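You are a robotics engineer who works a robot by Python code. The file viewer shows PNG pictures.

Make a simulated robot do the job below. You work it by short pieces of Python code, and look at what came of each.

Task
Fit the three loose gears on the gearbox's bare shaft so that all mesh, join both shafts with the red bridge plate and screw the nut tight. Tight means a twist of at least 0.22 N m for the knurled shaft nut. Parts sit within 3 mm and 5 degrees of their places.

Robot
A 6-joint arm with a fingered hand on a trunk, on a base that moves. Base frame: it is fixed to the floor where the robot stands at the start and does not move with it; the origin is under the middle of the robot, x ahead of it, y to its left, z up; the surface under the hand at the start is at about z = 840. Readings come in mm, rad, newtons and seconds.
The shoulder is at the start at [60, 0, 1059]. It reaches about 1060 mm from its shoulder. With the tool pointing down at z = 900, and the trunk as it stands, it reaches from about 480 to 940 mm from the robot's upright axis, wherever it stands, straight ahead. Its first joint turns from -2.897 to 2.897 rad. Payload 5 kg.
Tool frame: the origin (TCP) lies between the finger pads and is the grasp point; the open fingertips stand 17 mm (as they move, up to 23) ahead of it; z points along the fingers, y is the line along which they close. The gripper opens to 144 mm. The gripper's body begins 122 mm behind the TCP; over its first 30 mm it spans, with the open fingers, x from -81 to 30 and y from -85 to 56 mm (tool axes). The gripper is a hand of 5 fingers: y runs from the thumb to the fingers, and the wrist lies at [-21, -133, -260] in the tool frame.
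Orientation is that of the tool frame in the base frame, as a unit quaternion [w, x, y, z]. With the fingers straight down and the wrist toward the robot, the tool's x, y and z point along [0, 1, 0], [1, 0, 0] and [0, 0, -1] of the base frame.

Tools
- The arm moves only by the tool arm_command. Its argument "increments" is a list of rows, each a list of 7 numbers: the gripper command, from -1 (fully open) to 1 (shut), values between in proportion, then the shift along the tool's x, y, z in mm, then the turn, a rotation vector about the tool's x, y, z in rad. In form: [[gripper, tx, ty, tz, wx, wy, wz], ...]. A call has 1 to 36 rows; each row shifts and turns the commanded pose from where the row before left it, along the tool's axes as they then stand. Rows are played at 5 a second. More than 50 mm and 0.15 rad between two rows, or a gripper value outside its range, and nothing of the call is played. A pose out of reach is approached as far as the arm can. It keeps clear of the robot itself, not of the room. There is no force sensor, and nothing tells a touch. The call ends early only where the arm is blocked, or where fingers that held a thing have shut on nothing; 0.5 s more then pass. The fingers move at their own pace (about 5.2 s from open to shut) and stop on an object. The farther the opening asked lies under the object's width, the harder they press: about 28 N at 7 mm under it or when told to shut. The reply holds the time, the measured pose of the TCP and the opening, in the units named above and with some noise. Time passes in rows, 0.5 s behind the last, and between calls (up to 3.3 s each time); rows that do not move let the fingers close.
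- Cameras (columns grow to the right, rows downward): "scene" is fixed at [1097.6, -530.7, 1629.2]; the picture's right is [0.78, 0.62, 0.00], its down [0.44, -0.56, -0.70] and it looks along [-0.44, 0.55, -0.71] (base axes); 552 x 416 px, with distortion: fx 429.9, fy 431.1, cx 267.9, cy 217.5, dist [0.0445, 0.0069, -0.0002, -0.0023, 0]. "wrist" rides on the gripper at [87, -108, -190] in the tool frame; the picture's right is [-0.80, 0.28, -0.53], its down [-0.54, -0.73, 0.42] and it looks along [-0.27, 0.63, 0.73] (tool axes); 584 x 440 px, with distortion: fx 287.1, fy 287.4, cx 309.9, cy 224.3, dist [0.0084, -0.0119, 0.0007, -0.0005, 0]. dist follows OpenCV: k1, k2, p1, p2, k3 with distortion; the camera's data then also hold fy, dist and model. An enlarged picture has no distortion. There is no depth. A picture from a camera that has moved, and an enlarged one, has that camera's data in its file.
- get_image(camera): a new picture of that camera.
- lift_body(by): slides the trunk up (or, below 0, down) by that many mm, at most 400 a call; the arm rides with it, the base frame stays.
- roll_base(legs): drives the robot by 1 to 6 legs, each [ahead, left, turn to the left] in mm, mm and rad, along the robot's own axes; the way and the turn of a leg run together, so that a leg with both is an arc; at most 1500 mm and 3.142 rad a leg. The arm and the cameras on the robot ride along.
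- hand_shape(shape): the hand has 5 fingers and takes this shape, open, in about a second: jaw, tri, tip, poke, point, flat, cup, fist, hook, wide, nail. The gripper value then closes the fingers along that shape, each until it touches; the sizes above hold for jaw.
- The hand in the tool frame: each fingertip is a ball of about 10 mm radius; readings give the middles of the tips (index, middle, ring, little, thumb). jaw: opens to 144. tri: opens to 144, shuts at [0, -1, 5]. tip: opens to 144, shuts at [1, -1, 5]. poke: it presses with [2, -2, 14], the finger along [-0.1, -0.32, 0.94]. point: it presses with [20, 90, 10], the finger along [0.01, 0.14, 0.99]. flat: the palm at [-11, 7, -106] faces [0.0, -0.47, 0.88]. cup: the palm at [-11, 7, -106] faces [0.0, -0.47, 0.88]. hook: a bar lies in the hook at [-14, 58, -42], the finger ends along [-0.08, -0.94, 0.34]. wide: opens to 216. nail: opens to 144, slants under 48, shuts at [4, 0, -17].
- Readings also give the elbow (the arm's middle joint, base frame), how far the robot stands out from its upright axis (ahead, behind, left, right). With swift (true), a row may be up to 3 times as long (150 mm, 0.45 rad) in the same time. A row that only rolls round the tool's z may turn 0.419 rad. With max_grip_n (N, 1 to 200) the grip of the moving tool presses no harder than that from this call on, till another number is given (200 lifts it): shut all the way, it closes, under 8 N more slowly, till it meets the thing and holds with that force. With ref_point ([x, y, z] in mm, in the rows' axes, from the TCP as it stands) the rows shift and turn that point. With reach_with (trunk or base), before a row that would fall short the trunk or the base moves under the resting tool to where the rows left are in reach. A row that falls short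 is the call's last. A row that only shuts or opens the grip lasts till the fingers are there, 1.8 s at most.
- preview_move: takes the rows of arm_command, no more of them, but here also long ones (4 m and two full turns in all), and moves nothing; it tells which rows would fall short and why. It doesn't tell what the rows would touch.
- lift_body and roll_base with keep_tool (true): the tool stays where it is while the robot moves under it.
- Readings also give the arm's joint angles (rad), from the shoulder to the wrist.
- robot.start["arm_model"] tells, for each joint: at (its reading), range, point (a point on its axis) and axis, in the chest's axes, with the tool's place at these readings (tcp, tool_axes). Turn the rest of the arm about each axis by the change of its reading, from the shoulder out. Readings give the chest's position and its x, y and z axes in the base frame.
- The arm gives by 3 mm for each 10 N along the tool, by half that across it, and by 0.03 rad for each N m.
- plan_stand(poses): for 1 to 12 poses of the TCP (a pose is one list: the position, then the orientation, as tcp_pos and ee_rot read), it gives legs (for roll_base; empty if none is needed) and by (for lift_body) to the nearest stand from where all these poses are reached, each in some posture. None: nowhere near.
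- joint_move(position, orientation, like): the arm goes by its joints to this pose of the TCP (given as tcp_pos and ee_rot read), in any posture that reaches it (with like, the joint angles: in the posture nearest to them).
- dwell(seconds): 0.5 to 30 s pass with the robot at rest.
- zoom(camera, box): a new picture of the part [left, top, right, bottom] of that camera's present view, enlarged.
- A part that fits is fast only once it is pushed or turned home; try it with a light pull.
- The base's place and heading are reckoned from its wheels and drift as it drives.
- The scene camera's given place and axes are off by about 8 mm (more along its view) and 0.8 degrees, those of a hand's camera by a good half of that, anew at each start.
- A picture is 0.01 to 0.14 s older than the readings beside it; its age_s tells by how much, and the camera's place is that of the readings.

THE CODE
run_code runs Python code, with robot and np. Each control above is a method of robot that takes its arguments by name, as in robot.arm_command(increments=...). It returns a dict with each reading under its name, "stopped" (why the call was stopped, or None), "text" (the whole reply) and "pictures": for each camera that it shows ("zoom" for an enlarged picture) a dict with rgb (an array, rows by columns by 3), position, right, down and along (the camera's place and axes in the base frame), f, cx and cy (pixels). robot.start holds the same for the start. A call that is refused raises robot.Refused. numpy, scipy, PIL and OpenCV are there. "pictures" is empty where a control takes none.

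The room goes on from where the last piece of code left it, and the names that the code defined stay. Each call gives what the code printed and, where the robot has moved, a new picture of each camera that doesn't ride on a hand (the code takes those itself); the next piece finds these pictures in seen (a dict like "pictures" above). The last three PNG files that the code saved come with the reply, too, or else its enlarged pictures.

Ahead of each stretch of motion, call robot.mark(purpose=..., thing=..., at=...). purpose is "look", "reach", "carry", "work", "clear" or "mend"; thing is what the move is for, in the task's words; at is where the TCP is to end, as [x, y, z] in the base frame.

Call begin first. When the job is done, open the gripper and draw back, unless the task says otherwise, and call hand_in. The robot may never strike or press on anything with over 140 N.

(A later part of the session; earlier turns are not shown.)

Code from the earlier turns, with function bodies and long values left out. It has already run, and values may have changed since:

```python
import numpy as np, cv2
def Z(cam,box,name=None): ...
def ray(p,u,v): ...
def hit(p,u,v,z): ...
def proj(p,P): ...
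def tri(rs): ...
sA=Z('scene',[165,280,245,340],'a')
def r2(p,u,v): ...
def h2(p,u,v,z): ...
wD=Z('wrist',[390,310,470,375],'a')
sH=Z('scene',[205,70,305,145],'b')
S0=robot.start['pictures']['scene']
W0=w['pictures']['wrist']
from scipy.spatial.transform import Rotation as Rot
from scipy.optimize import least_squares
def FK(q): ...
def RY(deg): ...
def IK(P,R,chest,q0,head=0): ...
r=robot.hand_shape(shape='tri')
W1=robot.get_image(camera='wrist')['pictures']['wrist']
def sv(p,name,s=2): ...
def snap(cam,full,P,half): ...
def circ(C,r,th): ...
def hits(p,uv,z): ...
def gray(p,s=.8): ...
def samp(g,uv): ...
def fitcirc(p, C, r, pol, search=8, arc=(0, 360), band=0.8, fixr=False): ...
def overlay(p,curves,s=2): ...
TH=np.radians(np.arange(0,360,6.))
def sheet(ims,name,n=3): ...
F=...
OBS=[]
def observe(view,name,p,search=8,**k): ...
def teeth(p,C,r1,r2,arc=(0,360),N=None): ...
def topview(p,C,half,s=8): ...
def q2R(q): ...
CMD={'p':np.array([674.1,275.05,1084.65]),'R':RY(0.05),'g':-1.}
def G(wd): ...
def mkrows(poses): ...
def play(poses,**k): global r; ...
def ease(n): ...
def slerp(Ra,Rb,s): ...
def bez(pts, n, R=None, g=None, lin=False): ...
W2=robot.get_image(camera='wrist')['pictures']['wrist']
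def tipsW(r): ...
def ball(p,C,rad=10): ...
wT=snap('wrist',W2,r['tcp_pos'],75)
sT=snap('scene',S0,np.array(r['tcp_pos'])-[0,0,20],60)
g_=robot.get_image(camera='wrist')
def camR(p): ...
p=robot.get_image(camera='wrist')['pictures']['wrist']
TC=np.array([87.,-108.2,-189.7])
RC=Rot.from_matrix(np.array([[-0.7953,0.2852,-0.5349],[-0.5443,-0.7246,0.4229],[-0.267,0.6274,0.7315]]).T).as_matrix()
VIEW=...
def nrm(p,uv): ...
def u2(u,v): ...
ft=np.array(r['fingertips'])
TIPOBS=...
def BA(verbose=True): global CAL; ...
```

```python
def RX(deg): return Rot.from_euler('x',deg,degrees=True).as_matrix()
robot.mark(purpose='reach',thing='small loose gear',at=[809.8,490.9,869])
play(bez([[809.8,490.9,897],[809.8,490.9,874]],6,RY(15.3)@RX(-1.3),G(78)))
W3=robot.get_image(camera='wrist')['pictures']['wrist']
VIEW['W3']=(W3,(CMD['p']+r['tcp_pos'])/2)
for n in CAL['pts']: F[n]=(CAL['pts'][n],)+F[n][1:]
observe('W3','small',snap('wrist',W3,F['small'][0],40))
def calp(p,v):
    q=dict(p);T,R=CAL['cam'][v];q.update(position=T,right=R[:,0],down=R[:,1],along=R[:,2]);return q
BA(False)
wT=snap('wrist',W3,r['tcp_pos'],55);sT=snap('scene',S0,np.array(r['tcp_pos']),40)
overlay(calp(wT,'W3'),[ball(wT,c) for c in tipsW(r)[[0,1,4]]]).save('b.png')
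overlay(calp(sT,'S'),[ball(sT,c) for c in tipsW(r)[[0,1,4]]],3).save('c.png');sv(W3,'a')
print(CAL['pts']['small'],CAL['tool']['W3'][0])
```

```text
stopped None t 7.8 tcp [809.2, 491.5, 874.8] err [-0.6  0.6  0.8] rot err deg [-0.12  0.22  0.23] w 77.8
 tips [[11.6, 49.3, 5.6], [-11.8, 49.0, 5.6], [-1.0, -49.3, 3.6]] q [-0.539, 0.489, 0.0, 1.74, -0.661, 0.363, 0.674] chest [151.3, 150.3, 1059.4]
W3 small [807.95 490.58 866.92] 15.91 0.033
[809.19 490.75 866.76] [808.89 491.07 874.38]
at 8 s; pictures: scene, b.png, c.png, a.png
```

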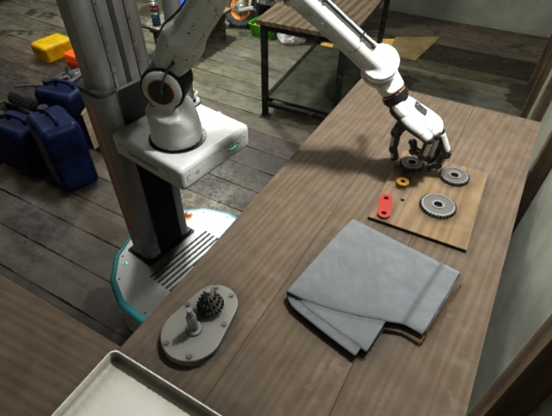

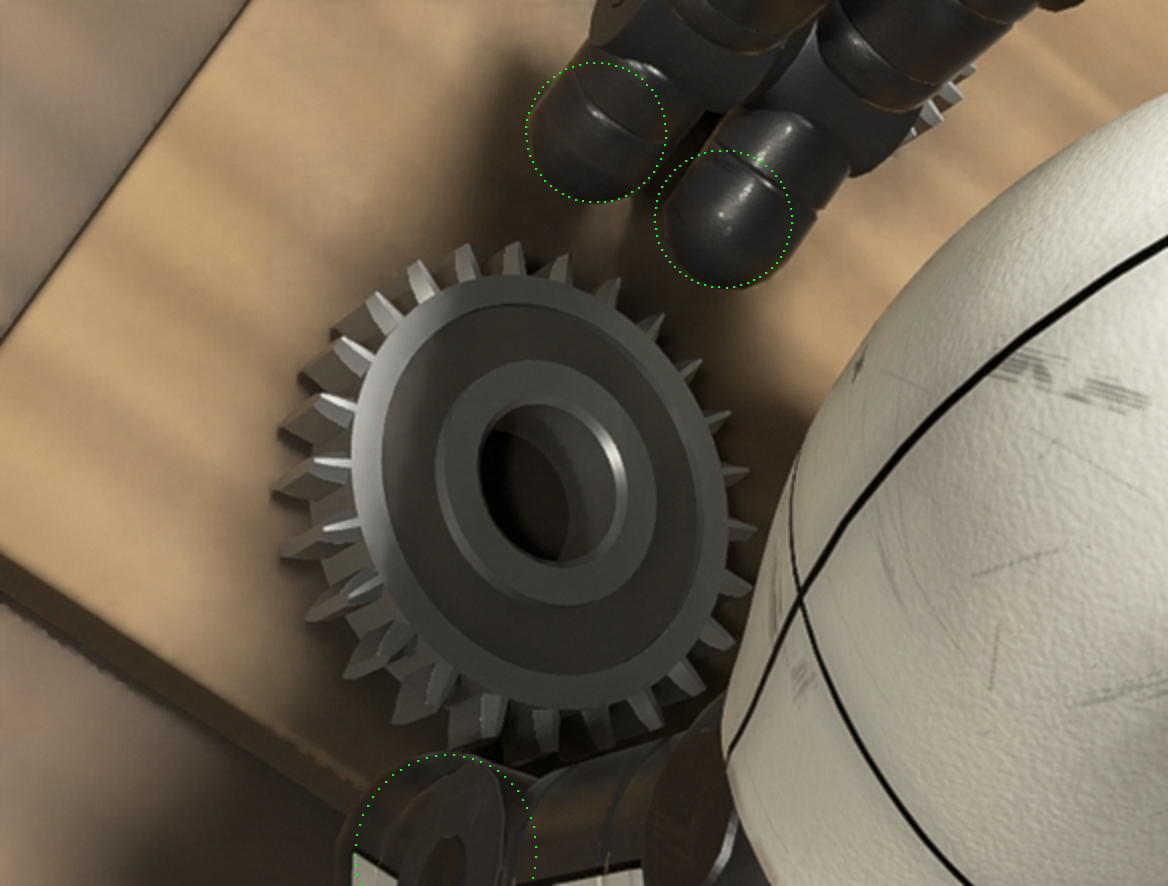

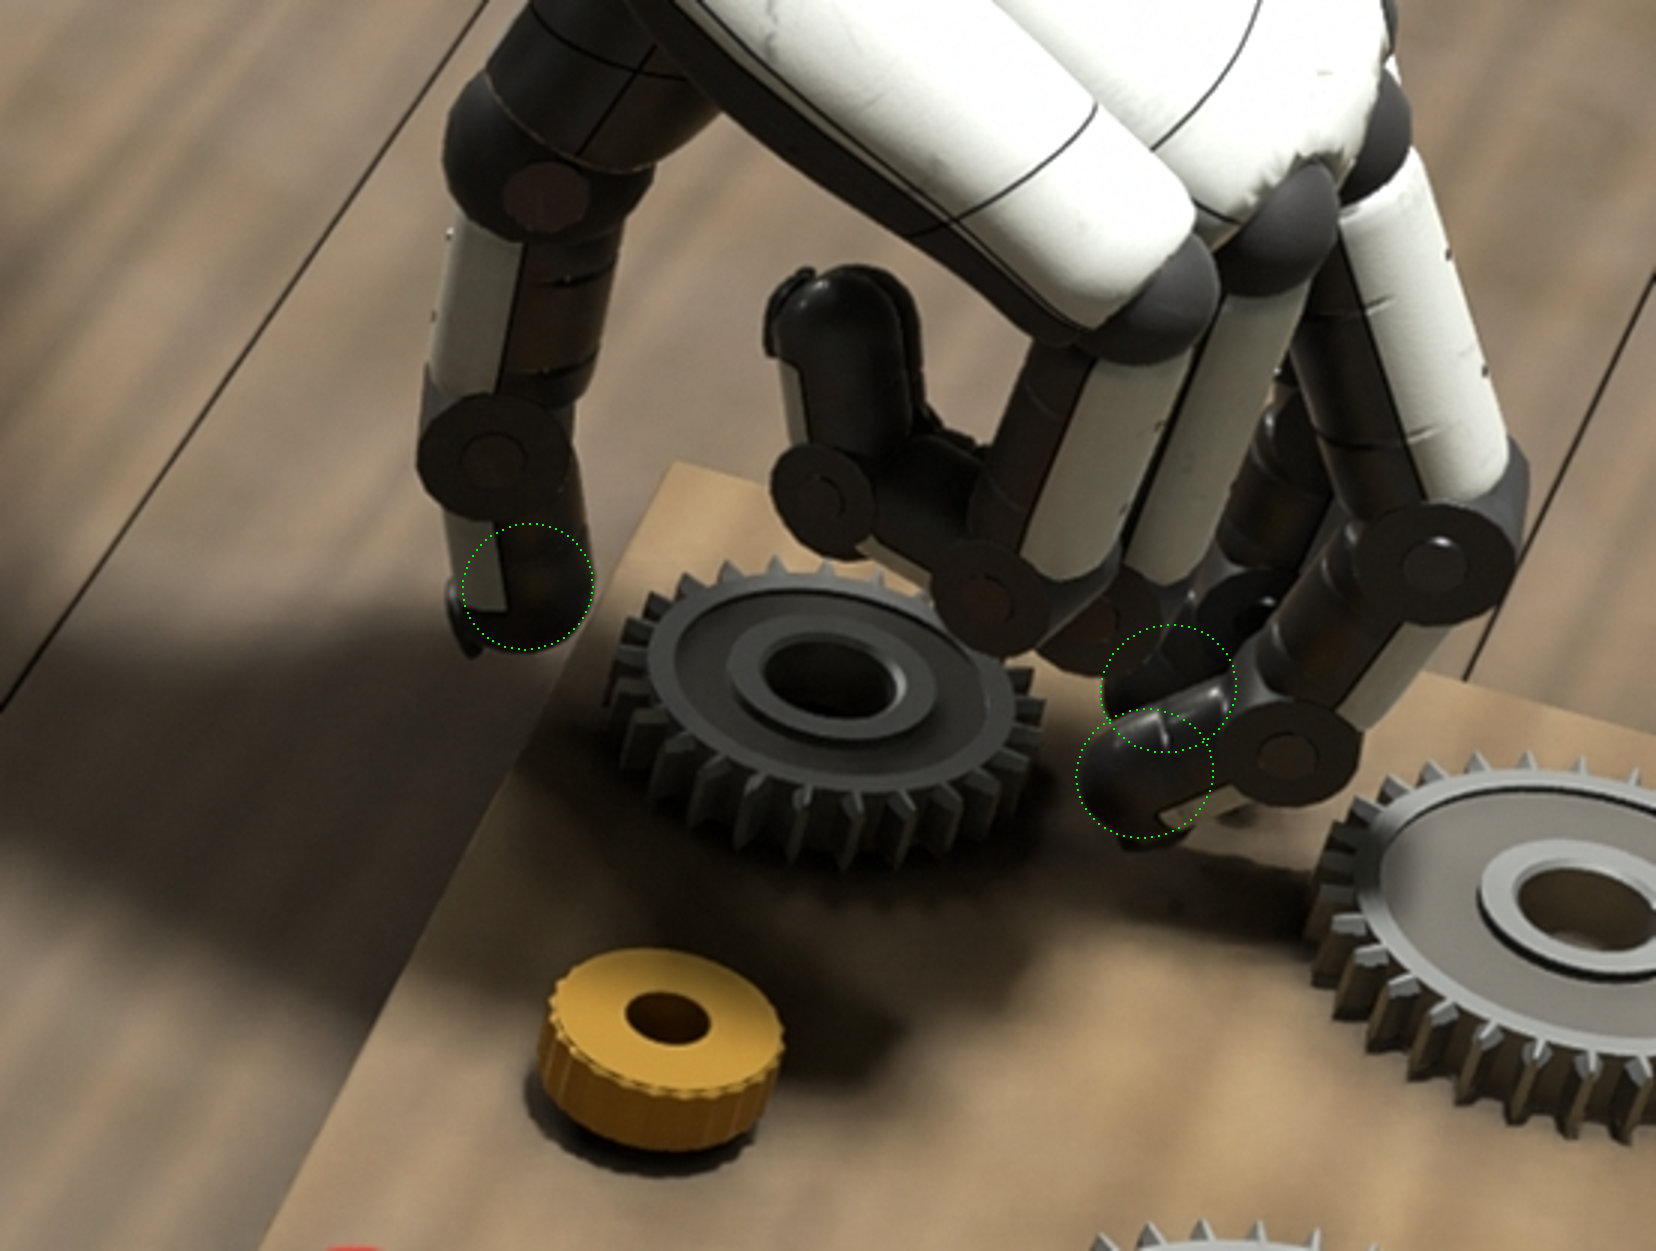

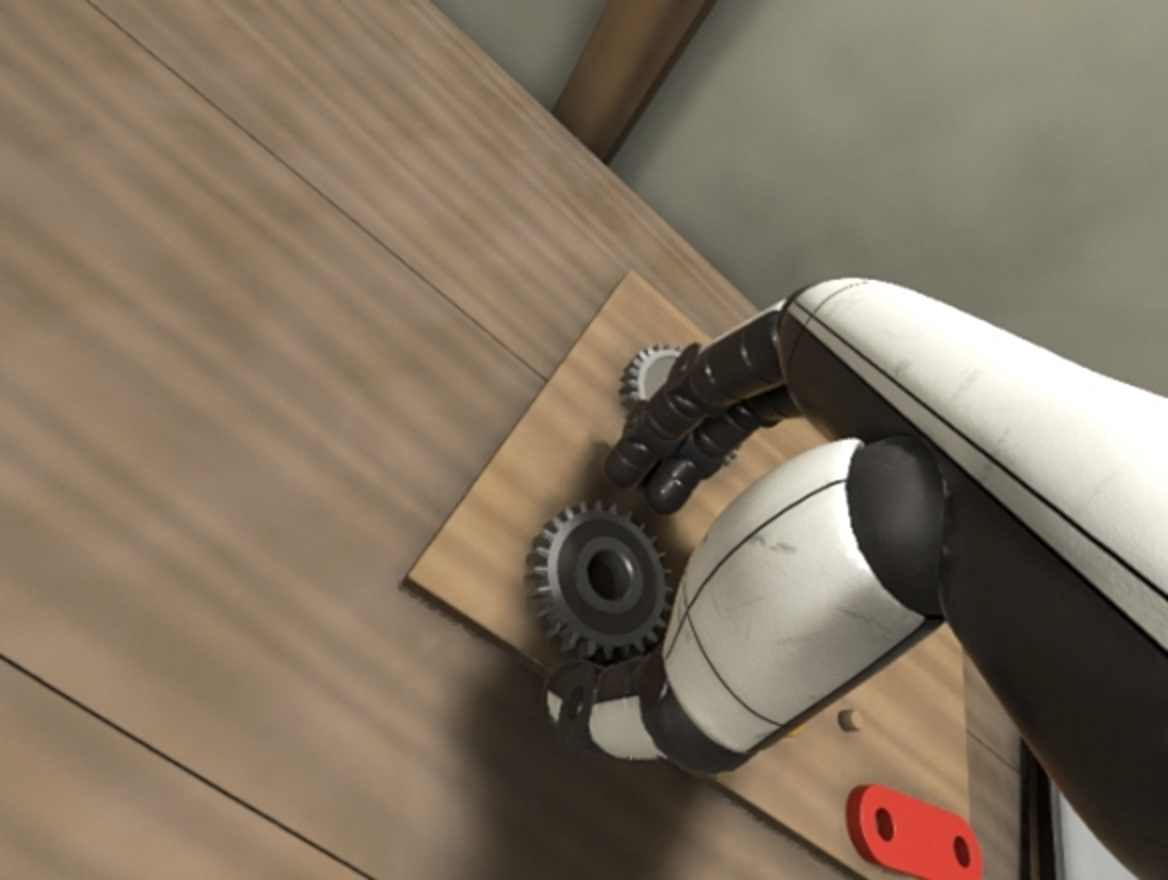

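```python
ps=bez([[810.0,490.8,868.0]],3)
ps+=[(ps[-1][0],ps[-1][1],G(52))]*2
play(ps,max_grip_n=20)
def look(view,feats=(),show=True,half=55):
    global Wc,wT,sT
    Wc=robot.get_image(camera='wrist')['pictures']['wrist']
    VIEW[view]=(Wc,(CMD['p']+r['tcp_pos'])/2)
    for n in feats: observe(view,n,snap('wrist',Wc,F[n][0],30),search=4)
    BA(False)
    wT=calp(snap('wrist',Wc,r['tcp_pos'],half),view);sT=calp(snap('scene',S0,np.array(r['tcp_pos']),40),'S')
    print('tool est',CAL['tool'][view][0],CAL['tool'][view][0]-CMD['p'])
look('W4',('h1','h2'))
overlay(wT,[ball(wT,c) for c in tipsW(r)[[0,1,4]]]+[circ(CAL['pts']['small'],16,TH)]).save('b.png')
overlay(sT,[ball(sT,c) for c in tipsW(r)[[0,1,4]]]+[circ(CAL['pts']['small'],16,TH)],3).save('c.png')
```

```text
stopped None t 9.8 tcp [809.5, 489.7, 869.4] err [-0.5 -1.1  1.4] rot err deg [-0.19  0.13  0.13] w 58.9
 tips [[12.6, 39.0, 4.4], [-13.4, 38.5, 6.0], [0.3, -40.5, 4.4]] q [-0.539, 0.497, 0.0, 1.744, -0.684, 0.349, 0.703] chest [151.1, 150.2, 1059.4]
W4 h1 [823.22 312.06 861.66] 6.65 0.028
W4 h2 [844.9  257.85 861.66] 6.65 0.035
tool est [809.49 489.92 868.65] [-0.51 -0.88  0.65]
at 10 s; pictures: scene, b.png, c.png
```

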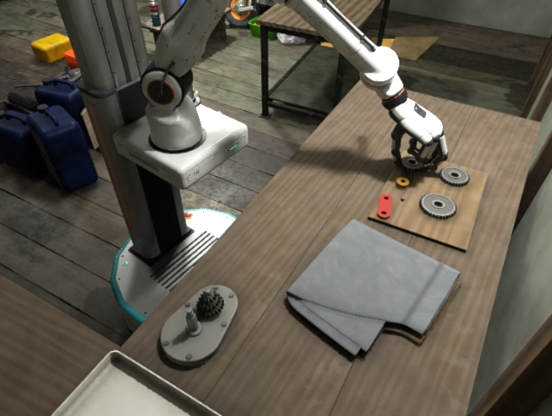

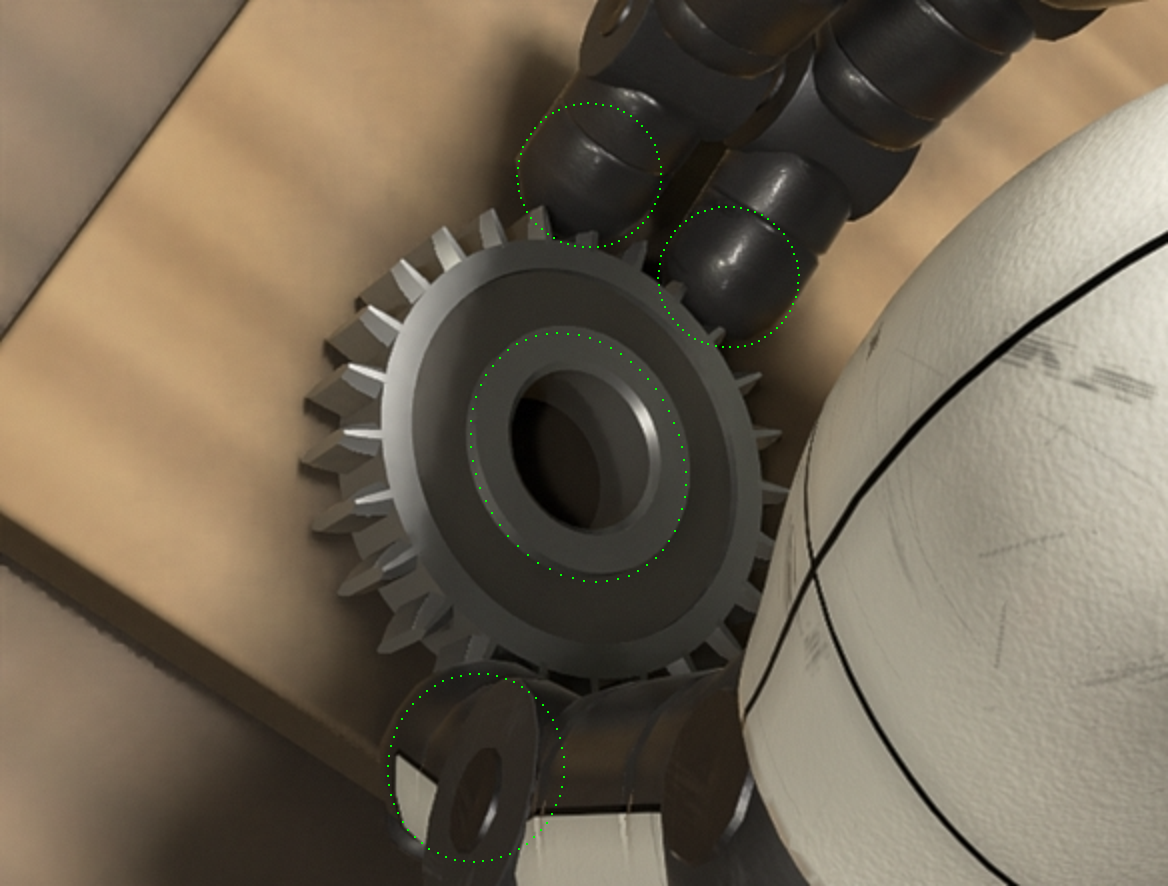

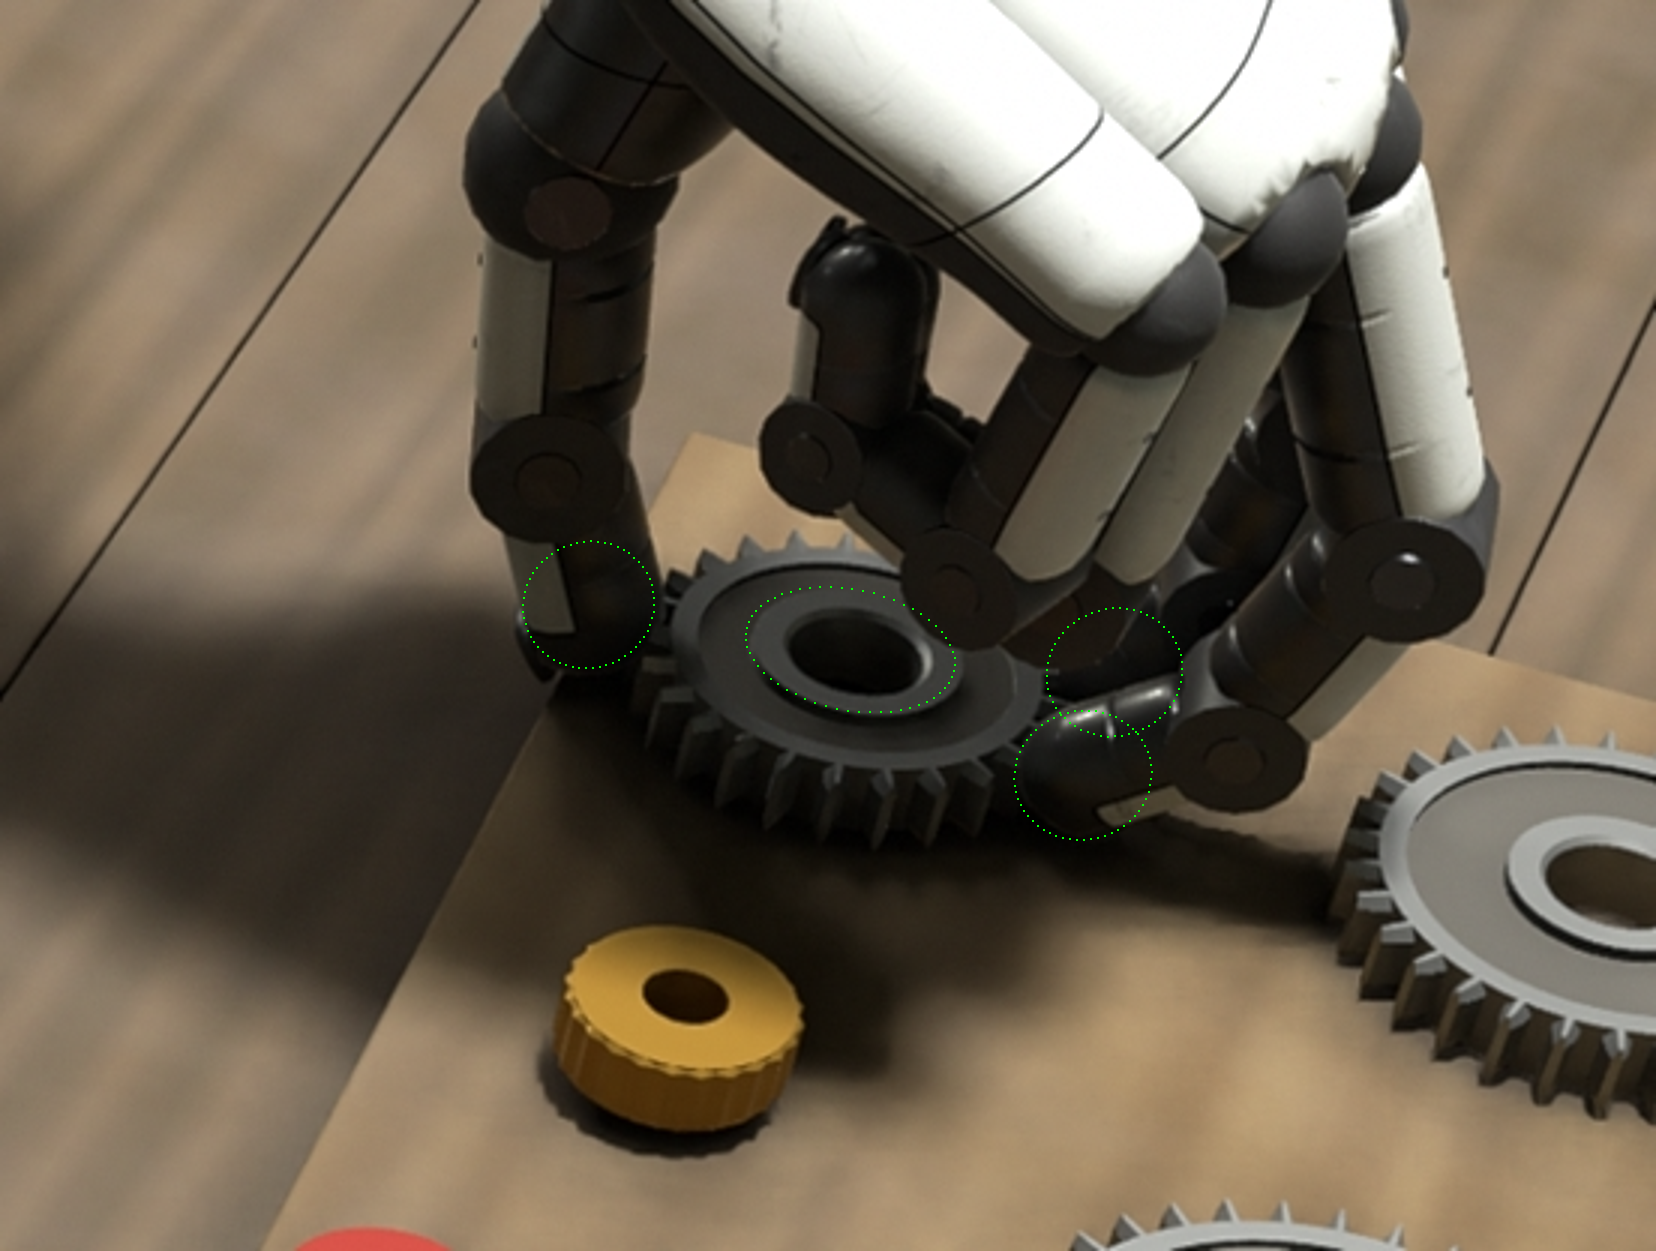

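```python
robot.mark(purpose='carry',thing='small gear onto the bare shaft',at=[701.5,-271.3,885])
wG0=wT
play(bez([CMD['p']+[0,0,30]],4))
look('W5',('h1','h2'))
def fitgear(pics,C,rim,R=np.eye(3),search=3,show=None,zr=-1.):
    # 5-dof pose of a gear from its hub edge and rim edges. C = centre of the hub's top face
    C=np.array(C,float)
    if search: C=fitcirc(pics[0],C+[0,0,zr],rim,-1,search,fixr=True)[0]-[0,0,zr]
    th=np.radians(np.arange(0,360,2.));rings=[(15.95,0,1),(rim,zr,-1),(rim+3.95,zr,0)];rv=Rot.from_matrix(R).as_rotvec()[:2]
    gs=[np.log(gray(p)+20) for p in pics]
    for band in (1.2,.8,.6,.5):
        R=Rot.from_rotvec([*rv,0]).as_matrix();E=[]
        for p,g in zip(pics,gs):
            for rr0,z,pol in rings:
                rr=rr0+np.linspace(-band,band,31);pt=lambda x,t:C+circ([0,0,z],1,t)*np.stack([x+0*t,x+0*t,1+0*t],1)@R.T
                prof=np.stack([samp(g,proj(p,pt(x,th))) for x in rr],1);gr=np.gradient(prof,rr,axis=1);gr=-pol*gr if pol else abs(gr)
                k=gr.argmax(1);ok=(gr.max(1)>.12)&(k>2)&(k<28);gr=np.clip(gr-.6*gr.max(1,keepdims=True),0,None)
                re=(gr*rr).sum(1)[ok]/gr.sum(1)[ok];uv=proj(p,pt(re,th[ok]))
                d=((uv[:,0:1]-p['cx'])/p['f'])*p['right']+((uv[:,1:2]-p['cy'])/p['f'])*p['down']+p['along']
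                E.append((p['position'],d,rr0,z))
        def res(x):
            R=Rot.from_rotvec([x[3],x[4],0]).as_matrix();e=[]
            for o,d,rr0,z in E:
                o2=R.T@(o-x[:3]);d2=d@R;P=o2+d2*((z-o2[2])/d2[:,2:3]);e.append(np.linalg.norm(P[:,:2],axis=1)-rr0)
            return np.concatenate(e)
        s=least_squares(res,np.r_[C,rv],loss='cauchy',f_scale=.06,x_scale=[1,1,1,.02,.02]);C,rv=s.x[:3],s.x[3:]
    R=Rot.from_rotvec([*rv,0]).as_matrix()
    print('gear',C,'tilt deg',np.degrees(rv),'res',np.median(abs(s.fun)).round(3),[len(e[1]) for e in E])
    if show:
        for p,n in zip(pics,show): overlay(p,[C+circ([0,0,z],x,TH)@R.T for x,z,_ in rings]).save(n+'.png')
    return C,R
RIM={'small':24.3,'med':30.55,'big':36.8}
fitgear([wG0],CAL['pts']['small'],24.3)
C,Rg=fitgear([wT],CAL['pts']['small']+[0,0,29.5],24.3)
C,Rg=fitgear([wT,sT],C,24.3,Rg,0,show='bc')
```

```text
stopped None t 10.9 tcp [808.3, 491.0, 897.2] err [-1.7  0.2 -0.8] rot err deg [-0.19  0.13  0.22] w 58.5
 tips [[12.6, 39.0, 4.4], [-13.4, 38.5, 6.0], [0.3, -40.5, 4.4]] q [-0.539, 0.454, 0.0, 1.728, -0.607, 0.408, 0.59] chest [151.3, 150.3, 1059.4]
W5 h1 [822.87 314.36 861.66] 6.65 0.022
W5 h2 [844.54 260.42 861.66] 6.63 0.035
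tool est [808.92 490.69 897.83] [-1.08 -0.11 -0.17]
gear [809.99 491.05 867.59] tilt deg [ 0.36 -0.37] res 0.065 [133, 154, 149]
gear [809.72 491.79 896.26] tilt deg [ 1.35 -0.13] res 0.052 [131, 156, 131]
gear [810.29 491.6  895.47] tilt deg [ 1.19 -0.48] res 0.083 [131, 156, 134, 77, 90, 64]
at 11 s; pictures: scene, b.png, c.png
```

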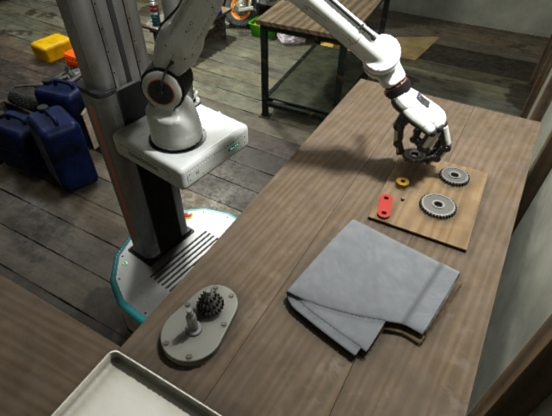

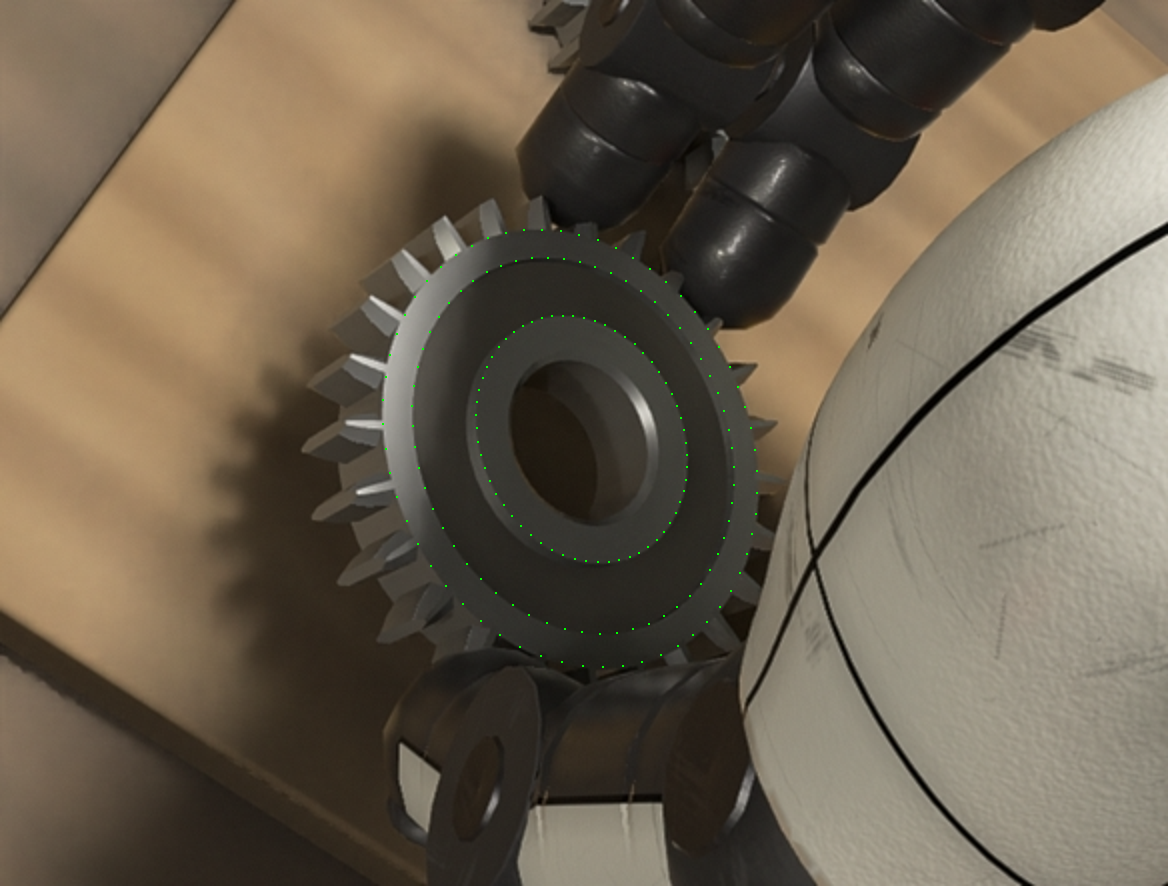

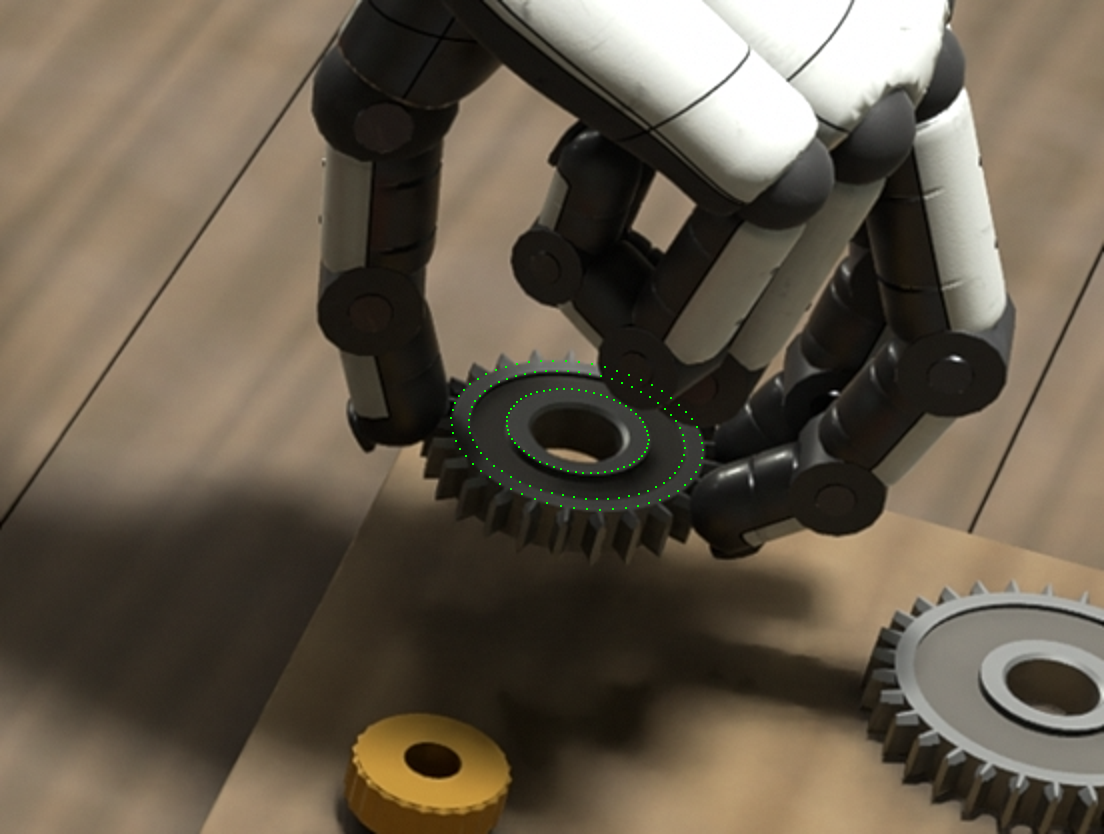

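```python
GH={'C':CAL['tool']['W5'][1].T@(C-CAL['tool']['W5'][0]),'R':CAL['tool']['W5'][1].T@Rg};print(GH['C'])
print(teeth(wT,C-[0,0,1],29.5,32,arc=(100,170),N=25))
sAc=calp(sA,'S');sh=CAL['pts']['shaft'];print(sh)
def zon(p,uv,xy):
    o,d=ray(p,*uv);t=(np.array(xy[:2])-o[:2])@d[:2]/(d[:2]@d[:2]);P=o+t*d;return P[2],np.linalg.norm(P[:2]-xy[:2])
Ct,rt,e=fitcirc(sAc,sh,5,1,2,arc=(200,440));print('top',Ct,rt,e)
print('collar',zon(sAc,u2(396,665),Ct),'shoulder',zon(sAc,u2(354,504),Ct))
Cc,rc,e=fitcirc(sAc,[*Ct[:2],zon(sAc,u2(396,665),Ct)[0]],17,1,2,arc=(250,420));print(Cc,rc,e,zon(sAc,proj(sAc,Cc)[0],Ct))
for z in (918,920,922,924,926):
    Cp,rp,e=fitcirc(sAc,h2(sAc,590,150,z),4.5,1,1);print(Cp,rp,np.linalg.norm(Cp[:2]-Ct[:2]),np.degrees(np.arctan2(*(Cp-Ct)[1::-1])))
for z in (878,892,906): pass
Cp=fitcirc(sAc,h2(sAc,590,150,922),4.5,1,1)[0]
sheet([topview(sAc,[*Cp[:2],z],35,8) for z in (879,893,907)],'a')
```

```text
[0.52 1.51 2.39]
(25, np.float64(2.248081691194491), np.float64(0.9695640213702169))
[ 701.43 -271.12  929.67]
top [ 701.24 -271.31  929.67] 4.927282999821001 0.02835439214744806
collar (np.float64(864.4636056399224), np.float64(0.20807851614989314)) shoulder (np.float64(907.2826021571944), np.float64(0.22401062621851048))
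[ 700.46 -270.82  864.46] 16.522814118967172 0.04163858064445236 (np.float64(865.9278679147183), np.float64(0.04579314340381685))
[ 691.41 -213.02  918.  ] 4.528664710729901 59.11741614867833 99.57307742310236
[ 692.57 -213.91  920.  ] 4.5158226909709045 58.050203741649746 98.59422874063658
[ 693.72 -214.81  922.  ] 4.503004672902947 57.00056476282953 97.57905610158524
[ 694.88 -215.71  924.  ] 4.490198912678203 55.96950413084361 96.5261656469771
[ 696.04 -216.6   926.  ] 4.477400295486188 54.95804662632809 95.4341482259715
at 11 s; pictures: a.png
```

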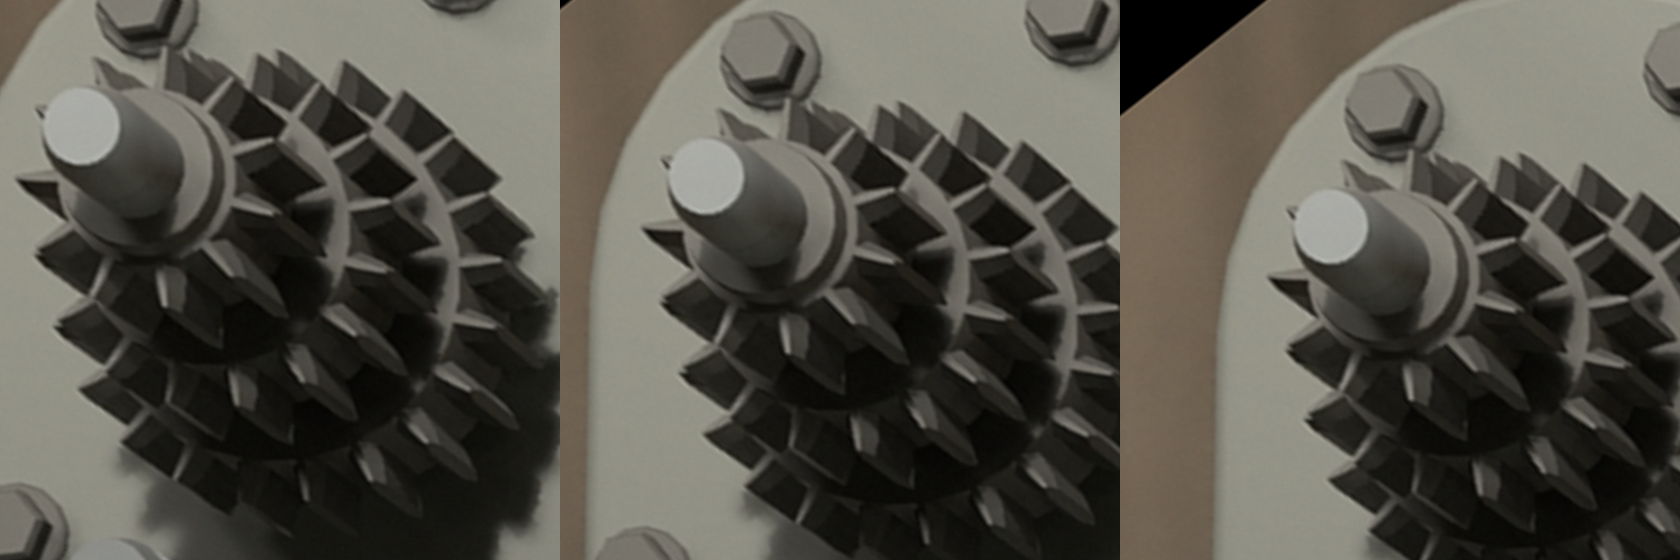

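```python
for o in OBS:
    if o[1]=='small' and o[0] in('W1','W2','W3'): fitgear([calp(o[2],o[0])],CAL['pts']['small'],24.3,search=0)
Rt=Rot.from_euler('z',-11.1,degrees=True).as_matrix()@Rot.from_rotvec(np.radians([-1.1,0.15,0])).as_matrix()@CMD['R']
T=np.array([701.3,-271.3,1000])-Rt@GH['C']+[.6,0,0]
ps=bez([[805,480,985],[715,-170,1030],T],27,Rt)
print(robot.preview_move(increments=mkrows(ps))['text'])
play(ps)
look('W6',half=80)
sv(Wc,'a');overlay(wT,[circ(Ct,rt,TH),circ(Cp,4.5,TH)]).save('b.png');sv(sT,'c')
```

```text
gear [807.72 490.1  868.92] tilt deg [ 0.41 -0.55] res 0.066 [180, 174, 167]
gear [808.6  490.96 867.57] tilt deg [-0.14 -0.49] res 0.055 [161, 160, 157]
gear [808.48 491.04 867.62] tilt deg [-0.15 -0.08] res 0.055 [134, 162, 159]
every row is in reach
fingertips at the last pose, as now bent (base frame): [[740.0, -256.0, 998.0], [741.0, -282.0, 998.0], [697.0, -307.0, 1096.0], [696.0, -323.0, 1103.0], [662.0, -275.0, 998.0]]
stopped None t 17.4 tcp [702.7, -271.8, 1002.3] err [ 2.31  0.09 -0.07] rot err deg [-0.16  0.25  0.24] w 58.6
 tips [[11.7, 39.6, 5.6], [-13.4, 38.5, 6.0], [0.3, -40.5, 4.4]] q [0.899, 0.4, 0.0, 1.529, 0.389, 1.066, -1.611] chest [150.9, 148.9, 1058.8]
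tool est [ 701.62 -272.3  1002.6 ] [ 1.23 -0.42  0.23]
at 17 s; pictures: scene, a.png, b.png, c.png
```

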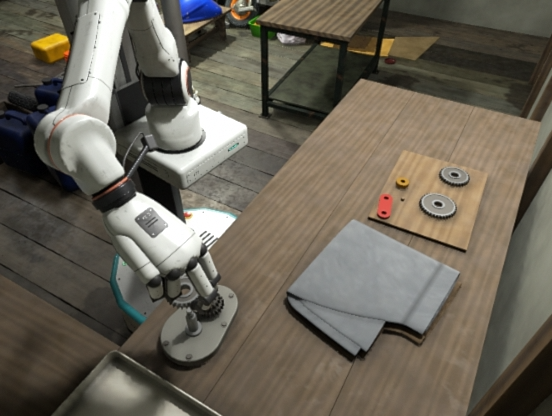

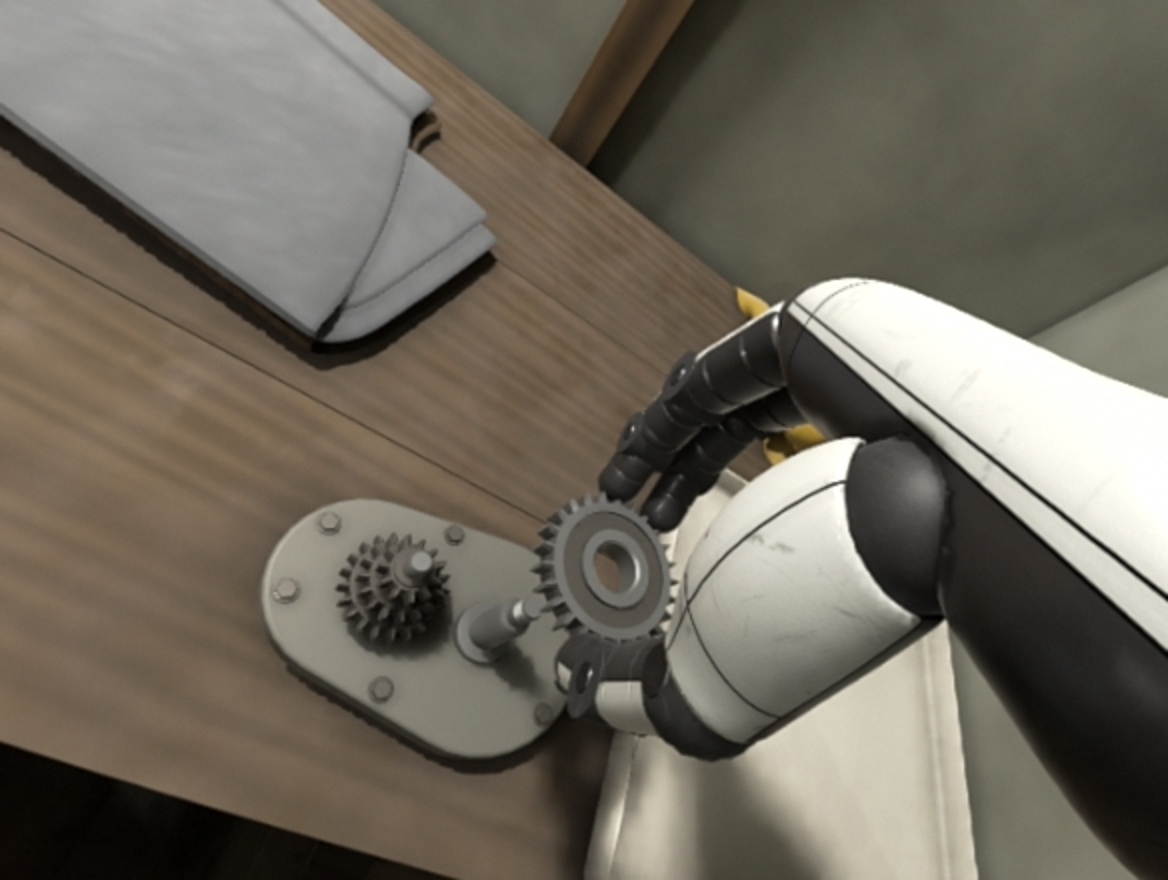

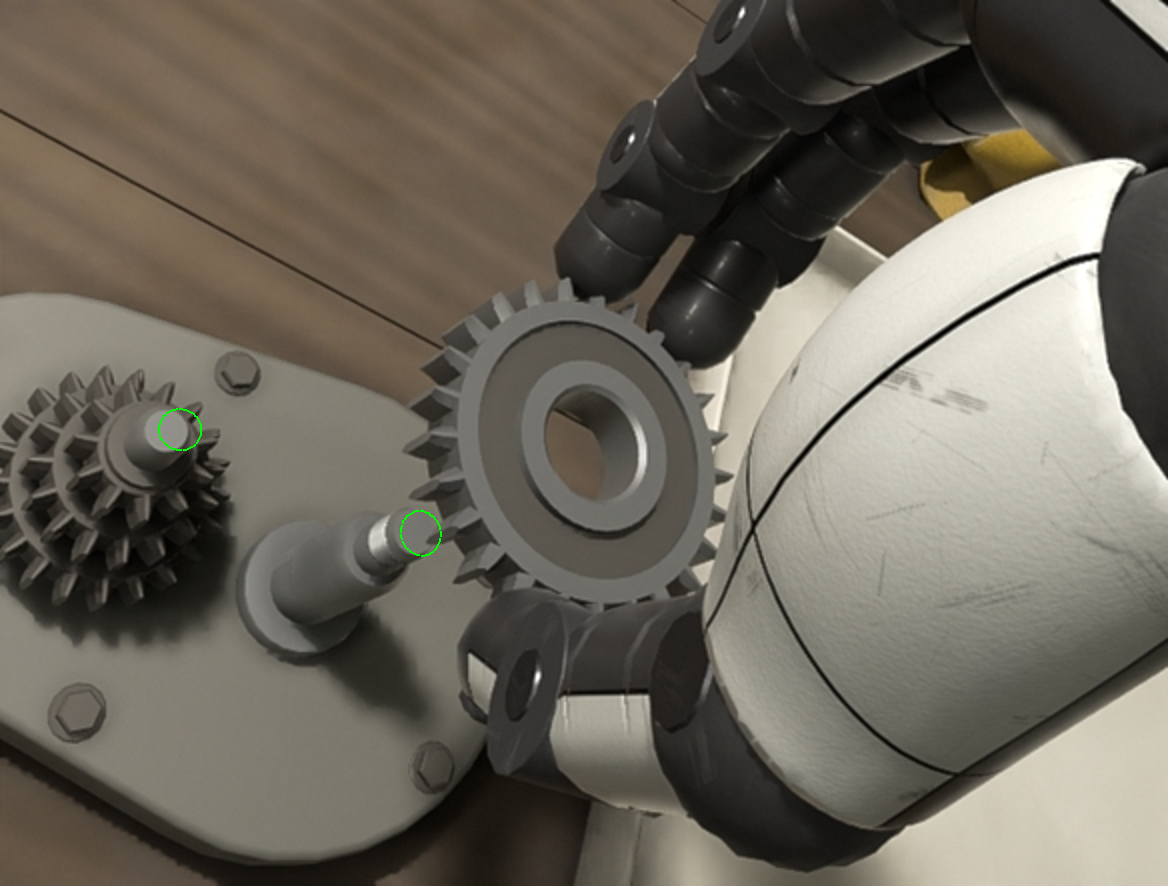

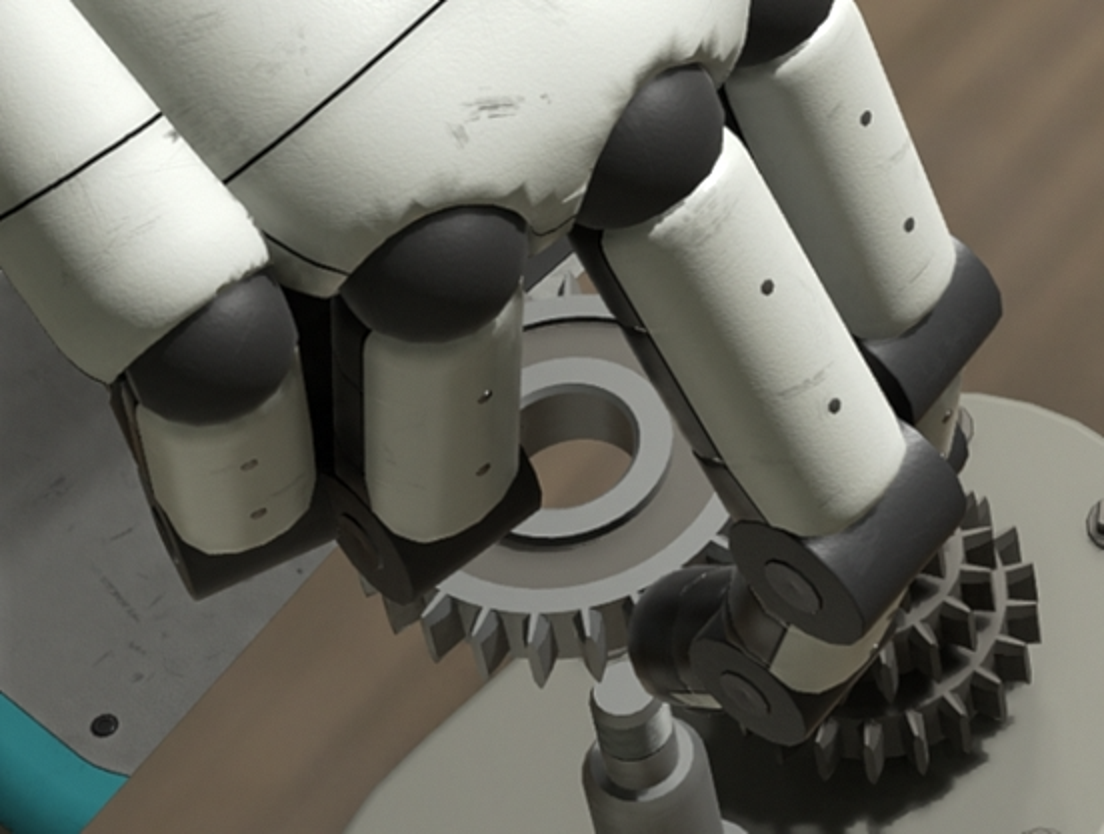

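```python
W6=Wc
wG=calp(snap('wrist',W6,[695,-230,880],75),'W6');sv(wG,'a')
wS=calp(snap('wrist',W6,[701,-271,895],30),'W6');sv(wS,'b')
wP=calp(snap('wrist',W6,[694,-214,900],30),'W6');sv(wP,'c')
wH=calp(snap('wrist',W6,r['tcp_pos'],36),'W6');sH6=sT
T6,R6=CAL['tool']['W6']
C,Rg=fitgear([wH],T6+R6@GH['C'],24.2)
C,Rg=fitgear([wH,sT],C,24.2,Rg,0)
```

```text
gear [ 702.27 -271.38 1001.47] tilt deg [0.07 0.09] res 0.042 [180, 180, 146]
gear [ 702.3  -271.39 1001.44] tilt deg [0.06 0.08] res 0.046 [180, 180, 146, 9, 6, 52]
at 17 s; pictures: a.png, b.png, c.png
```

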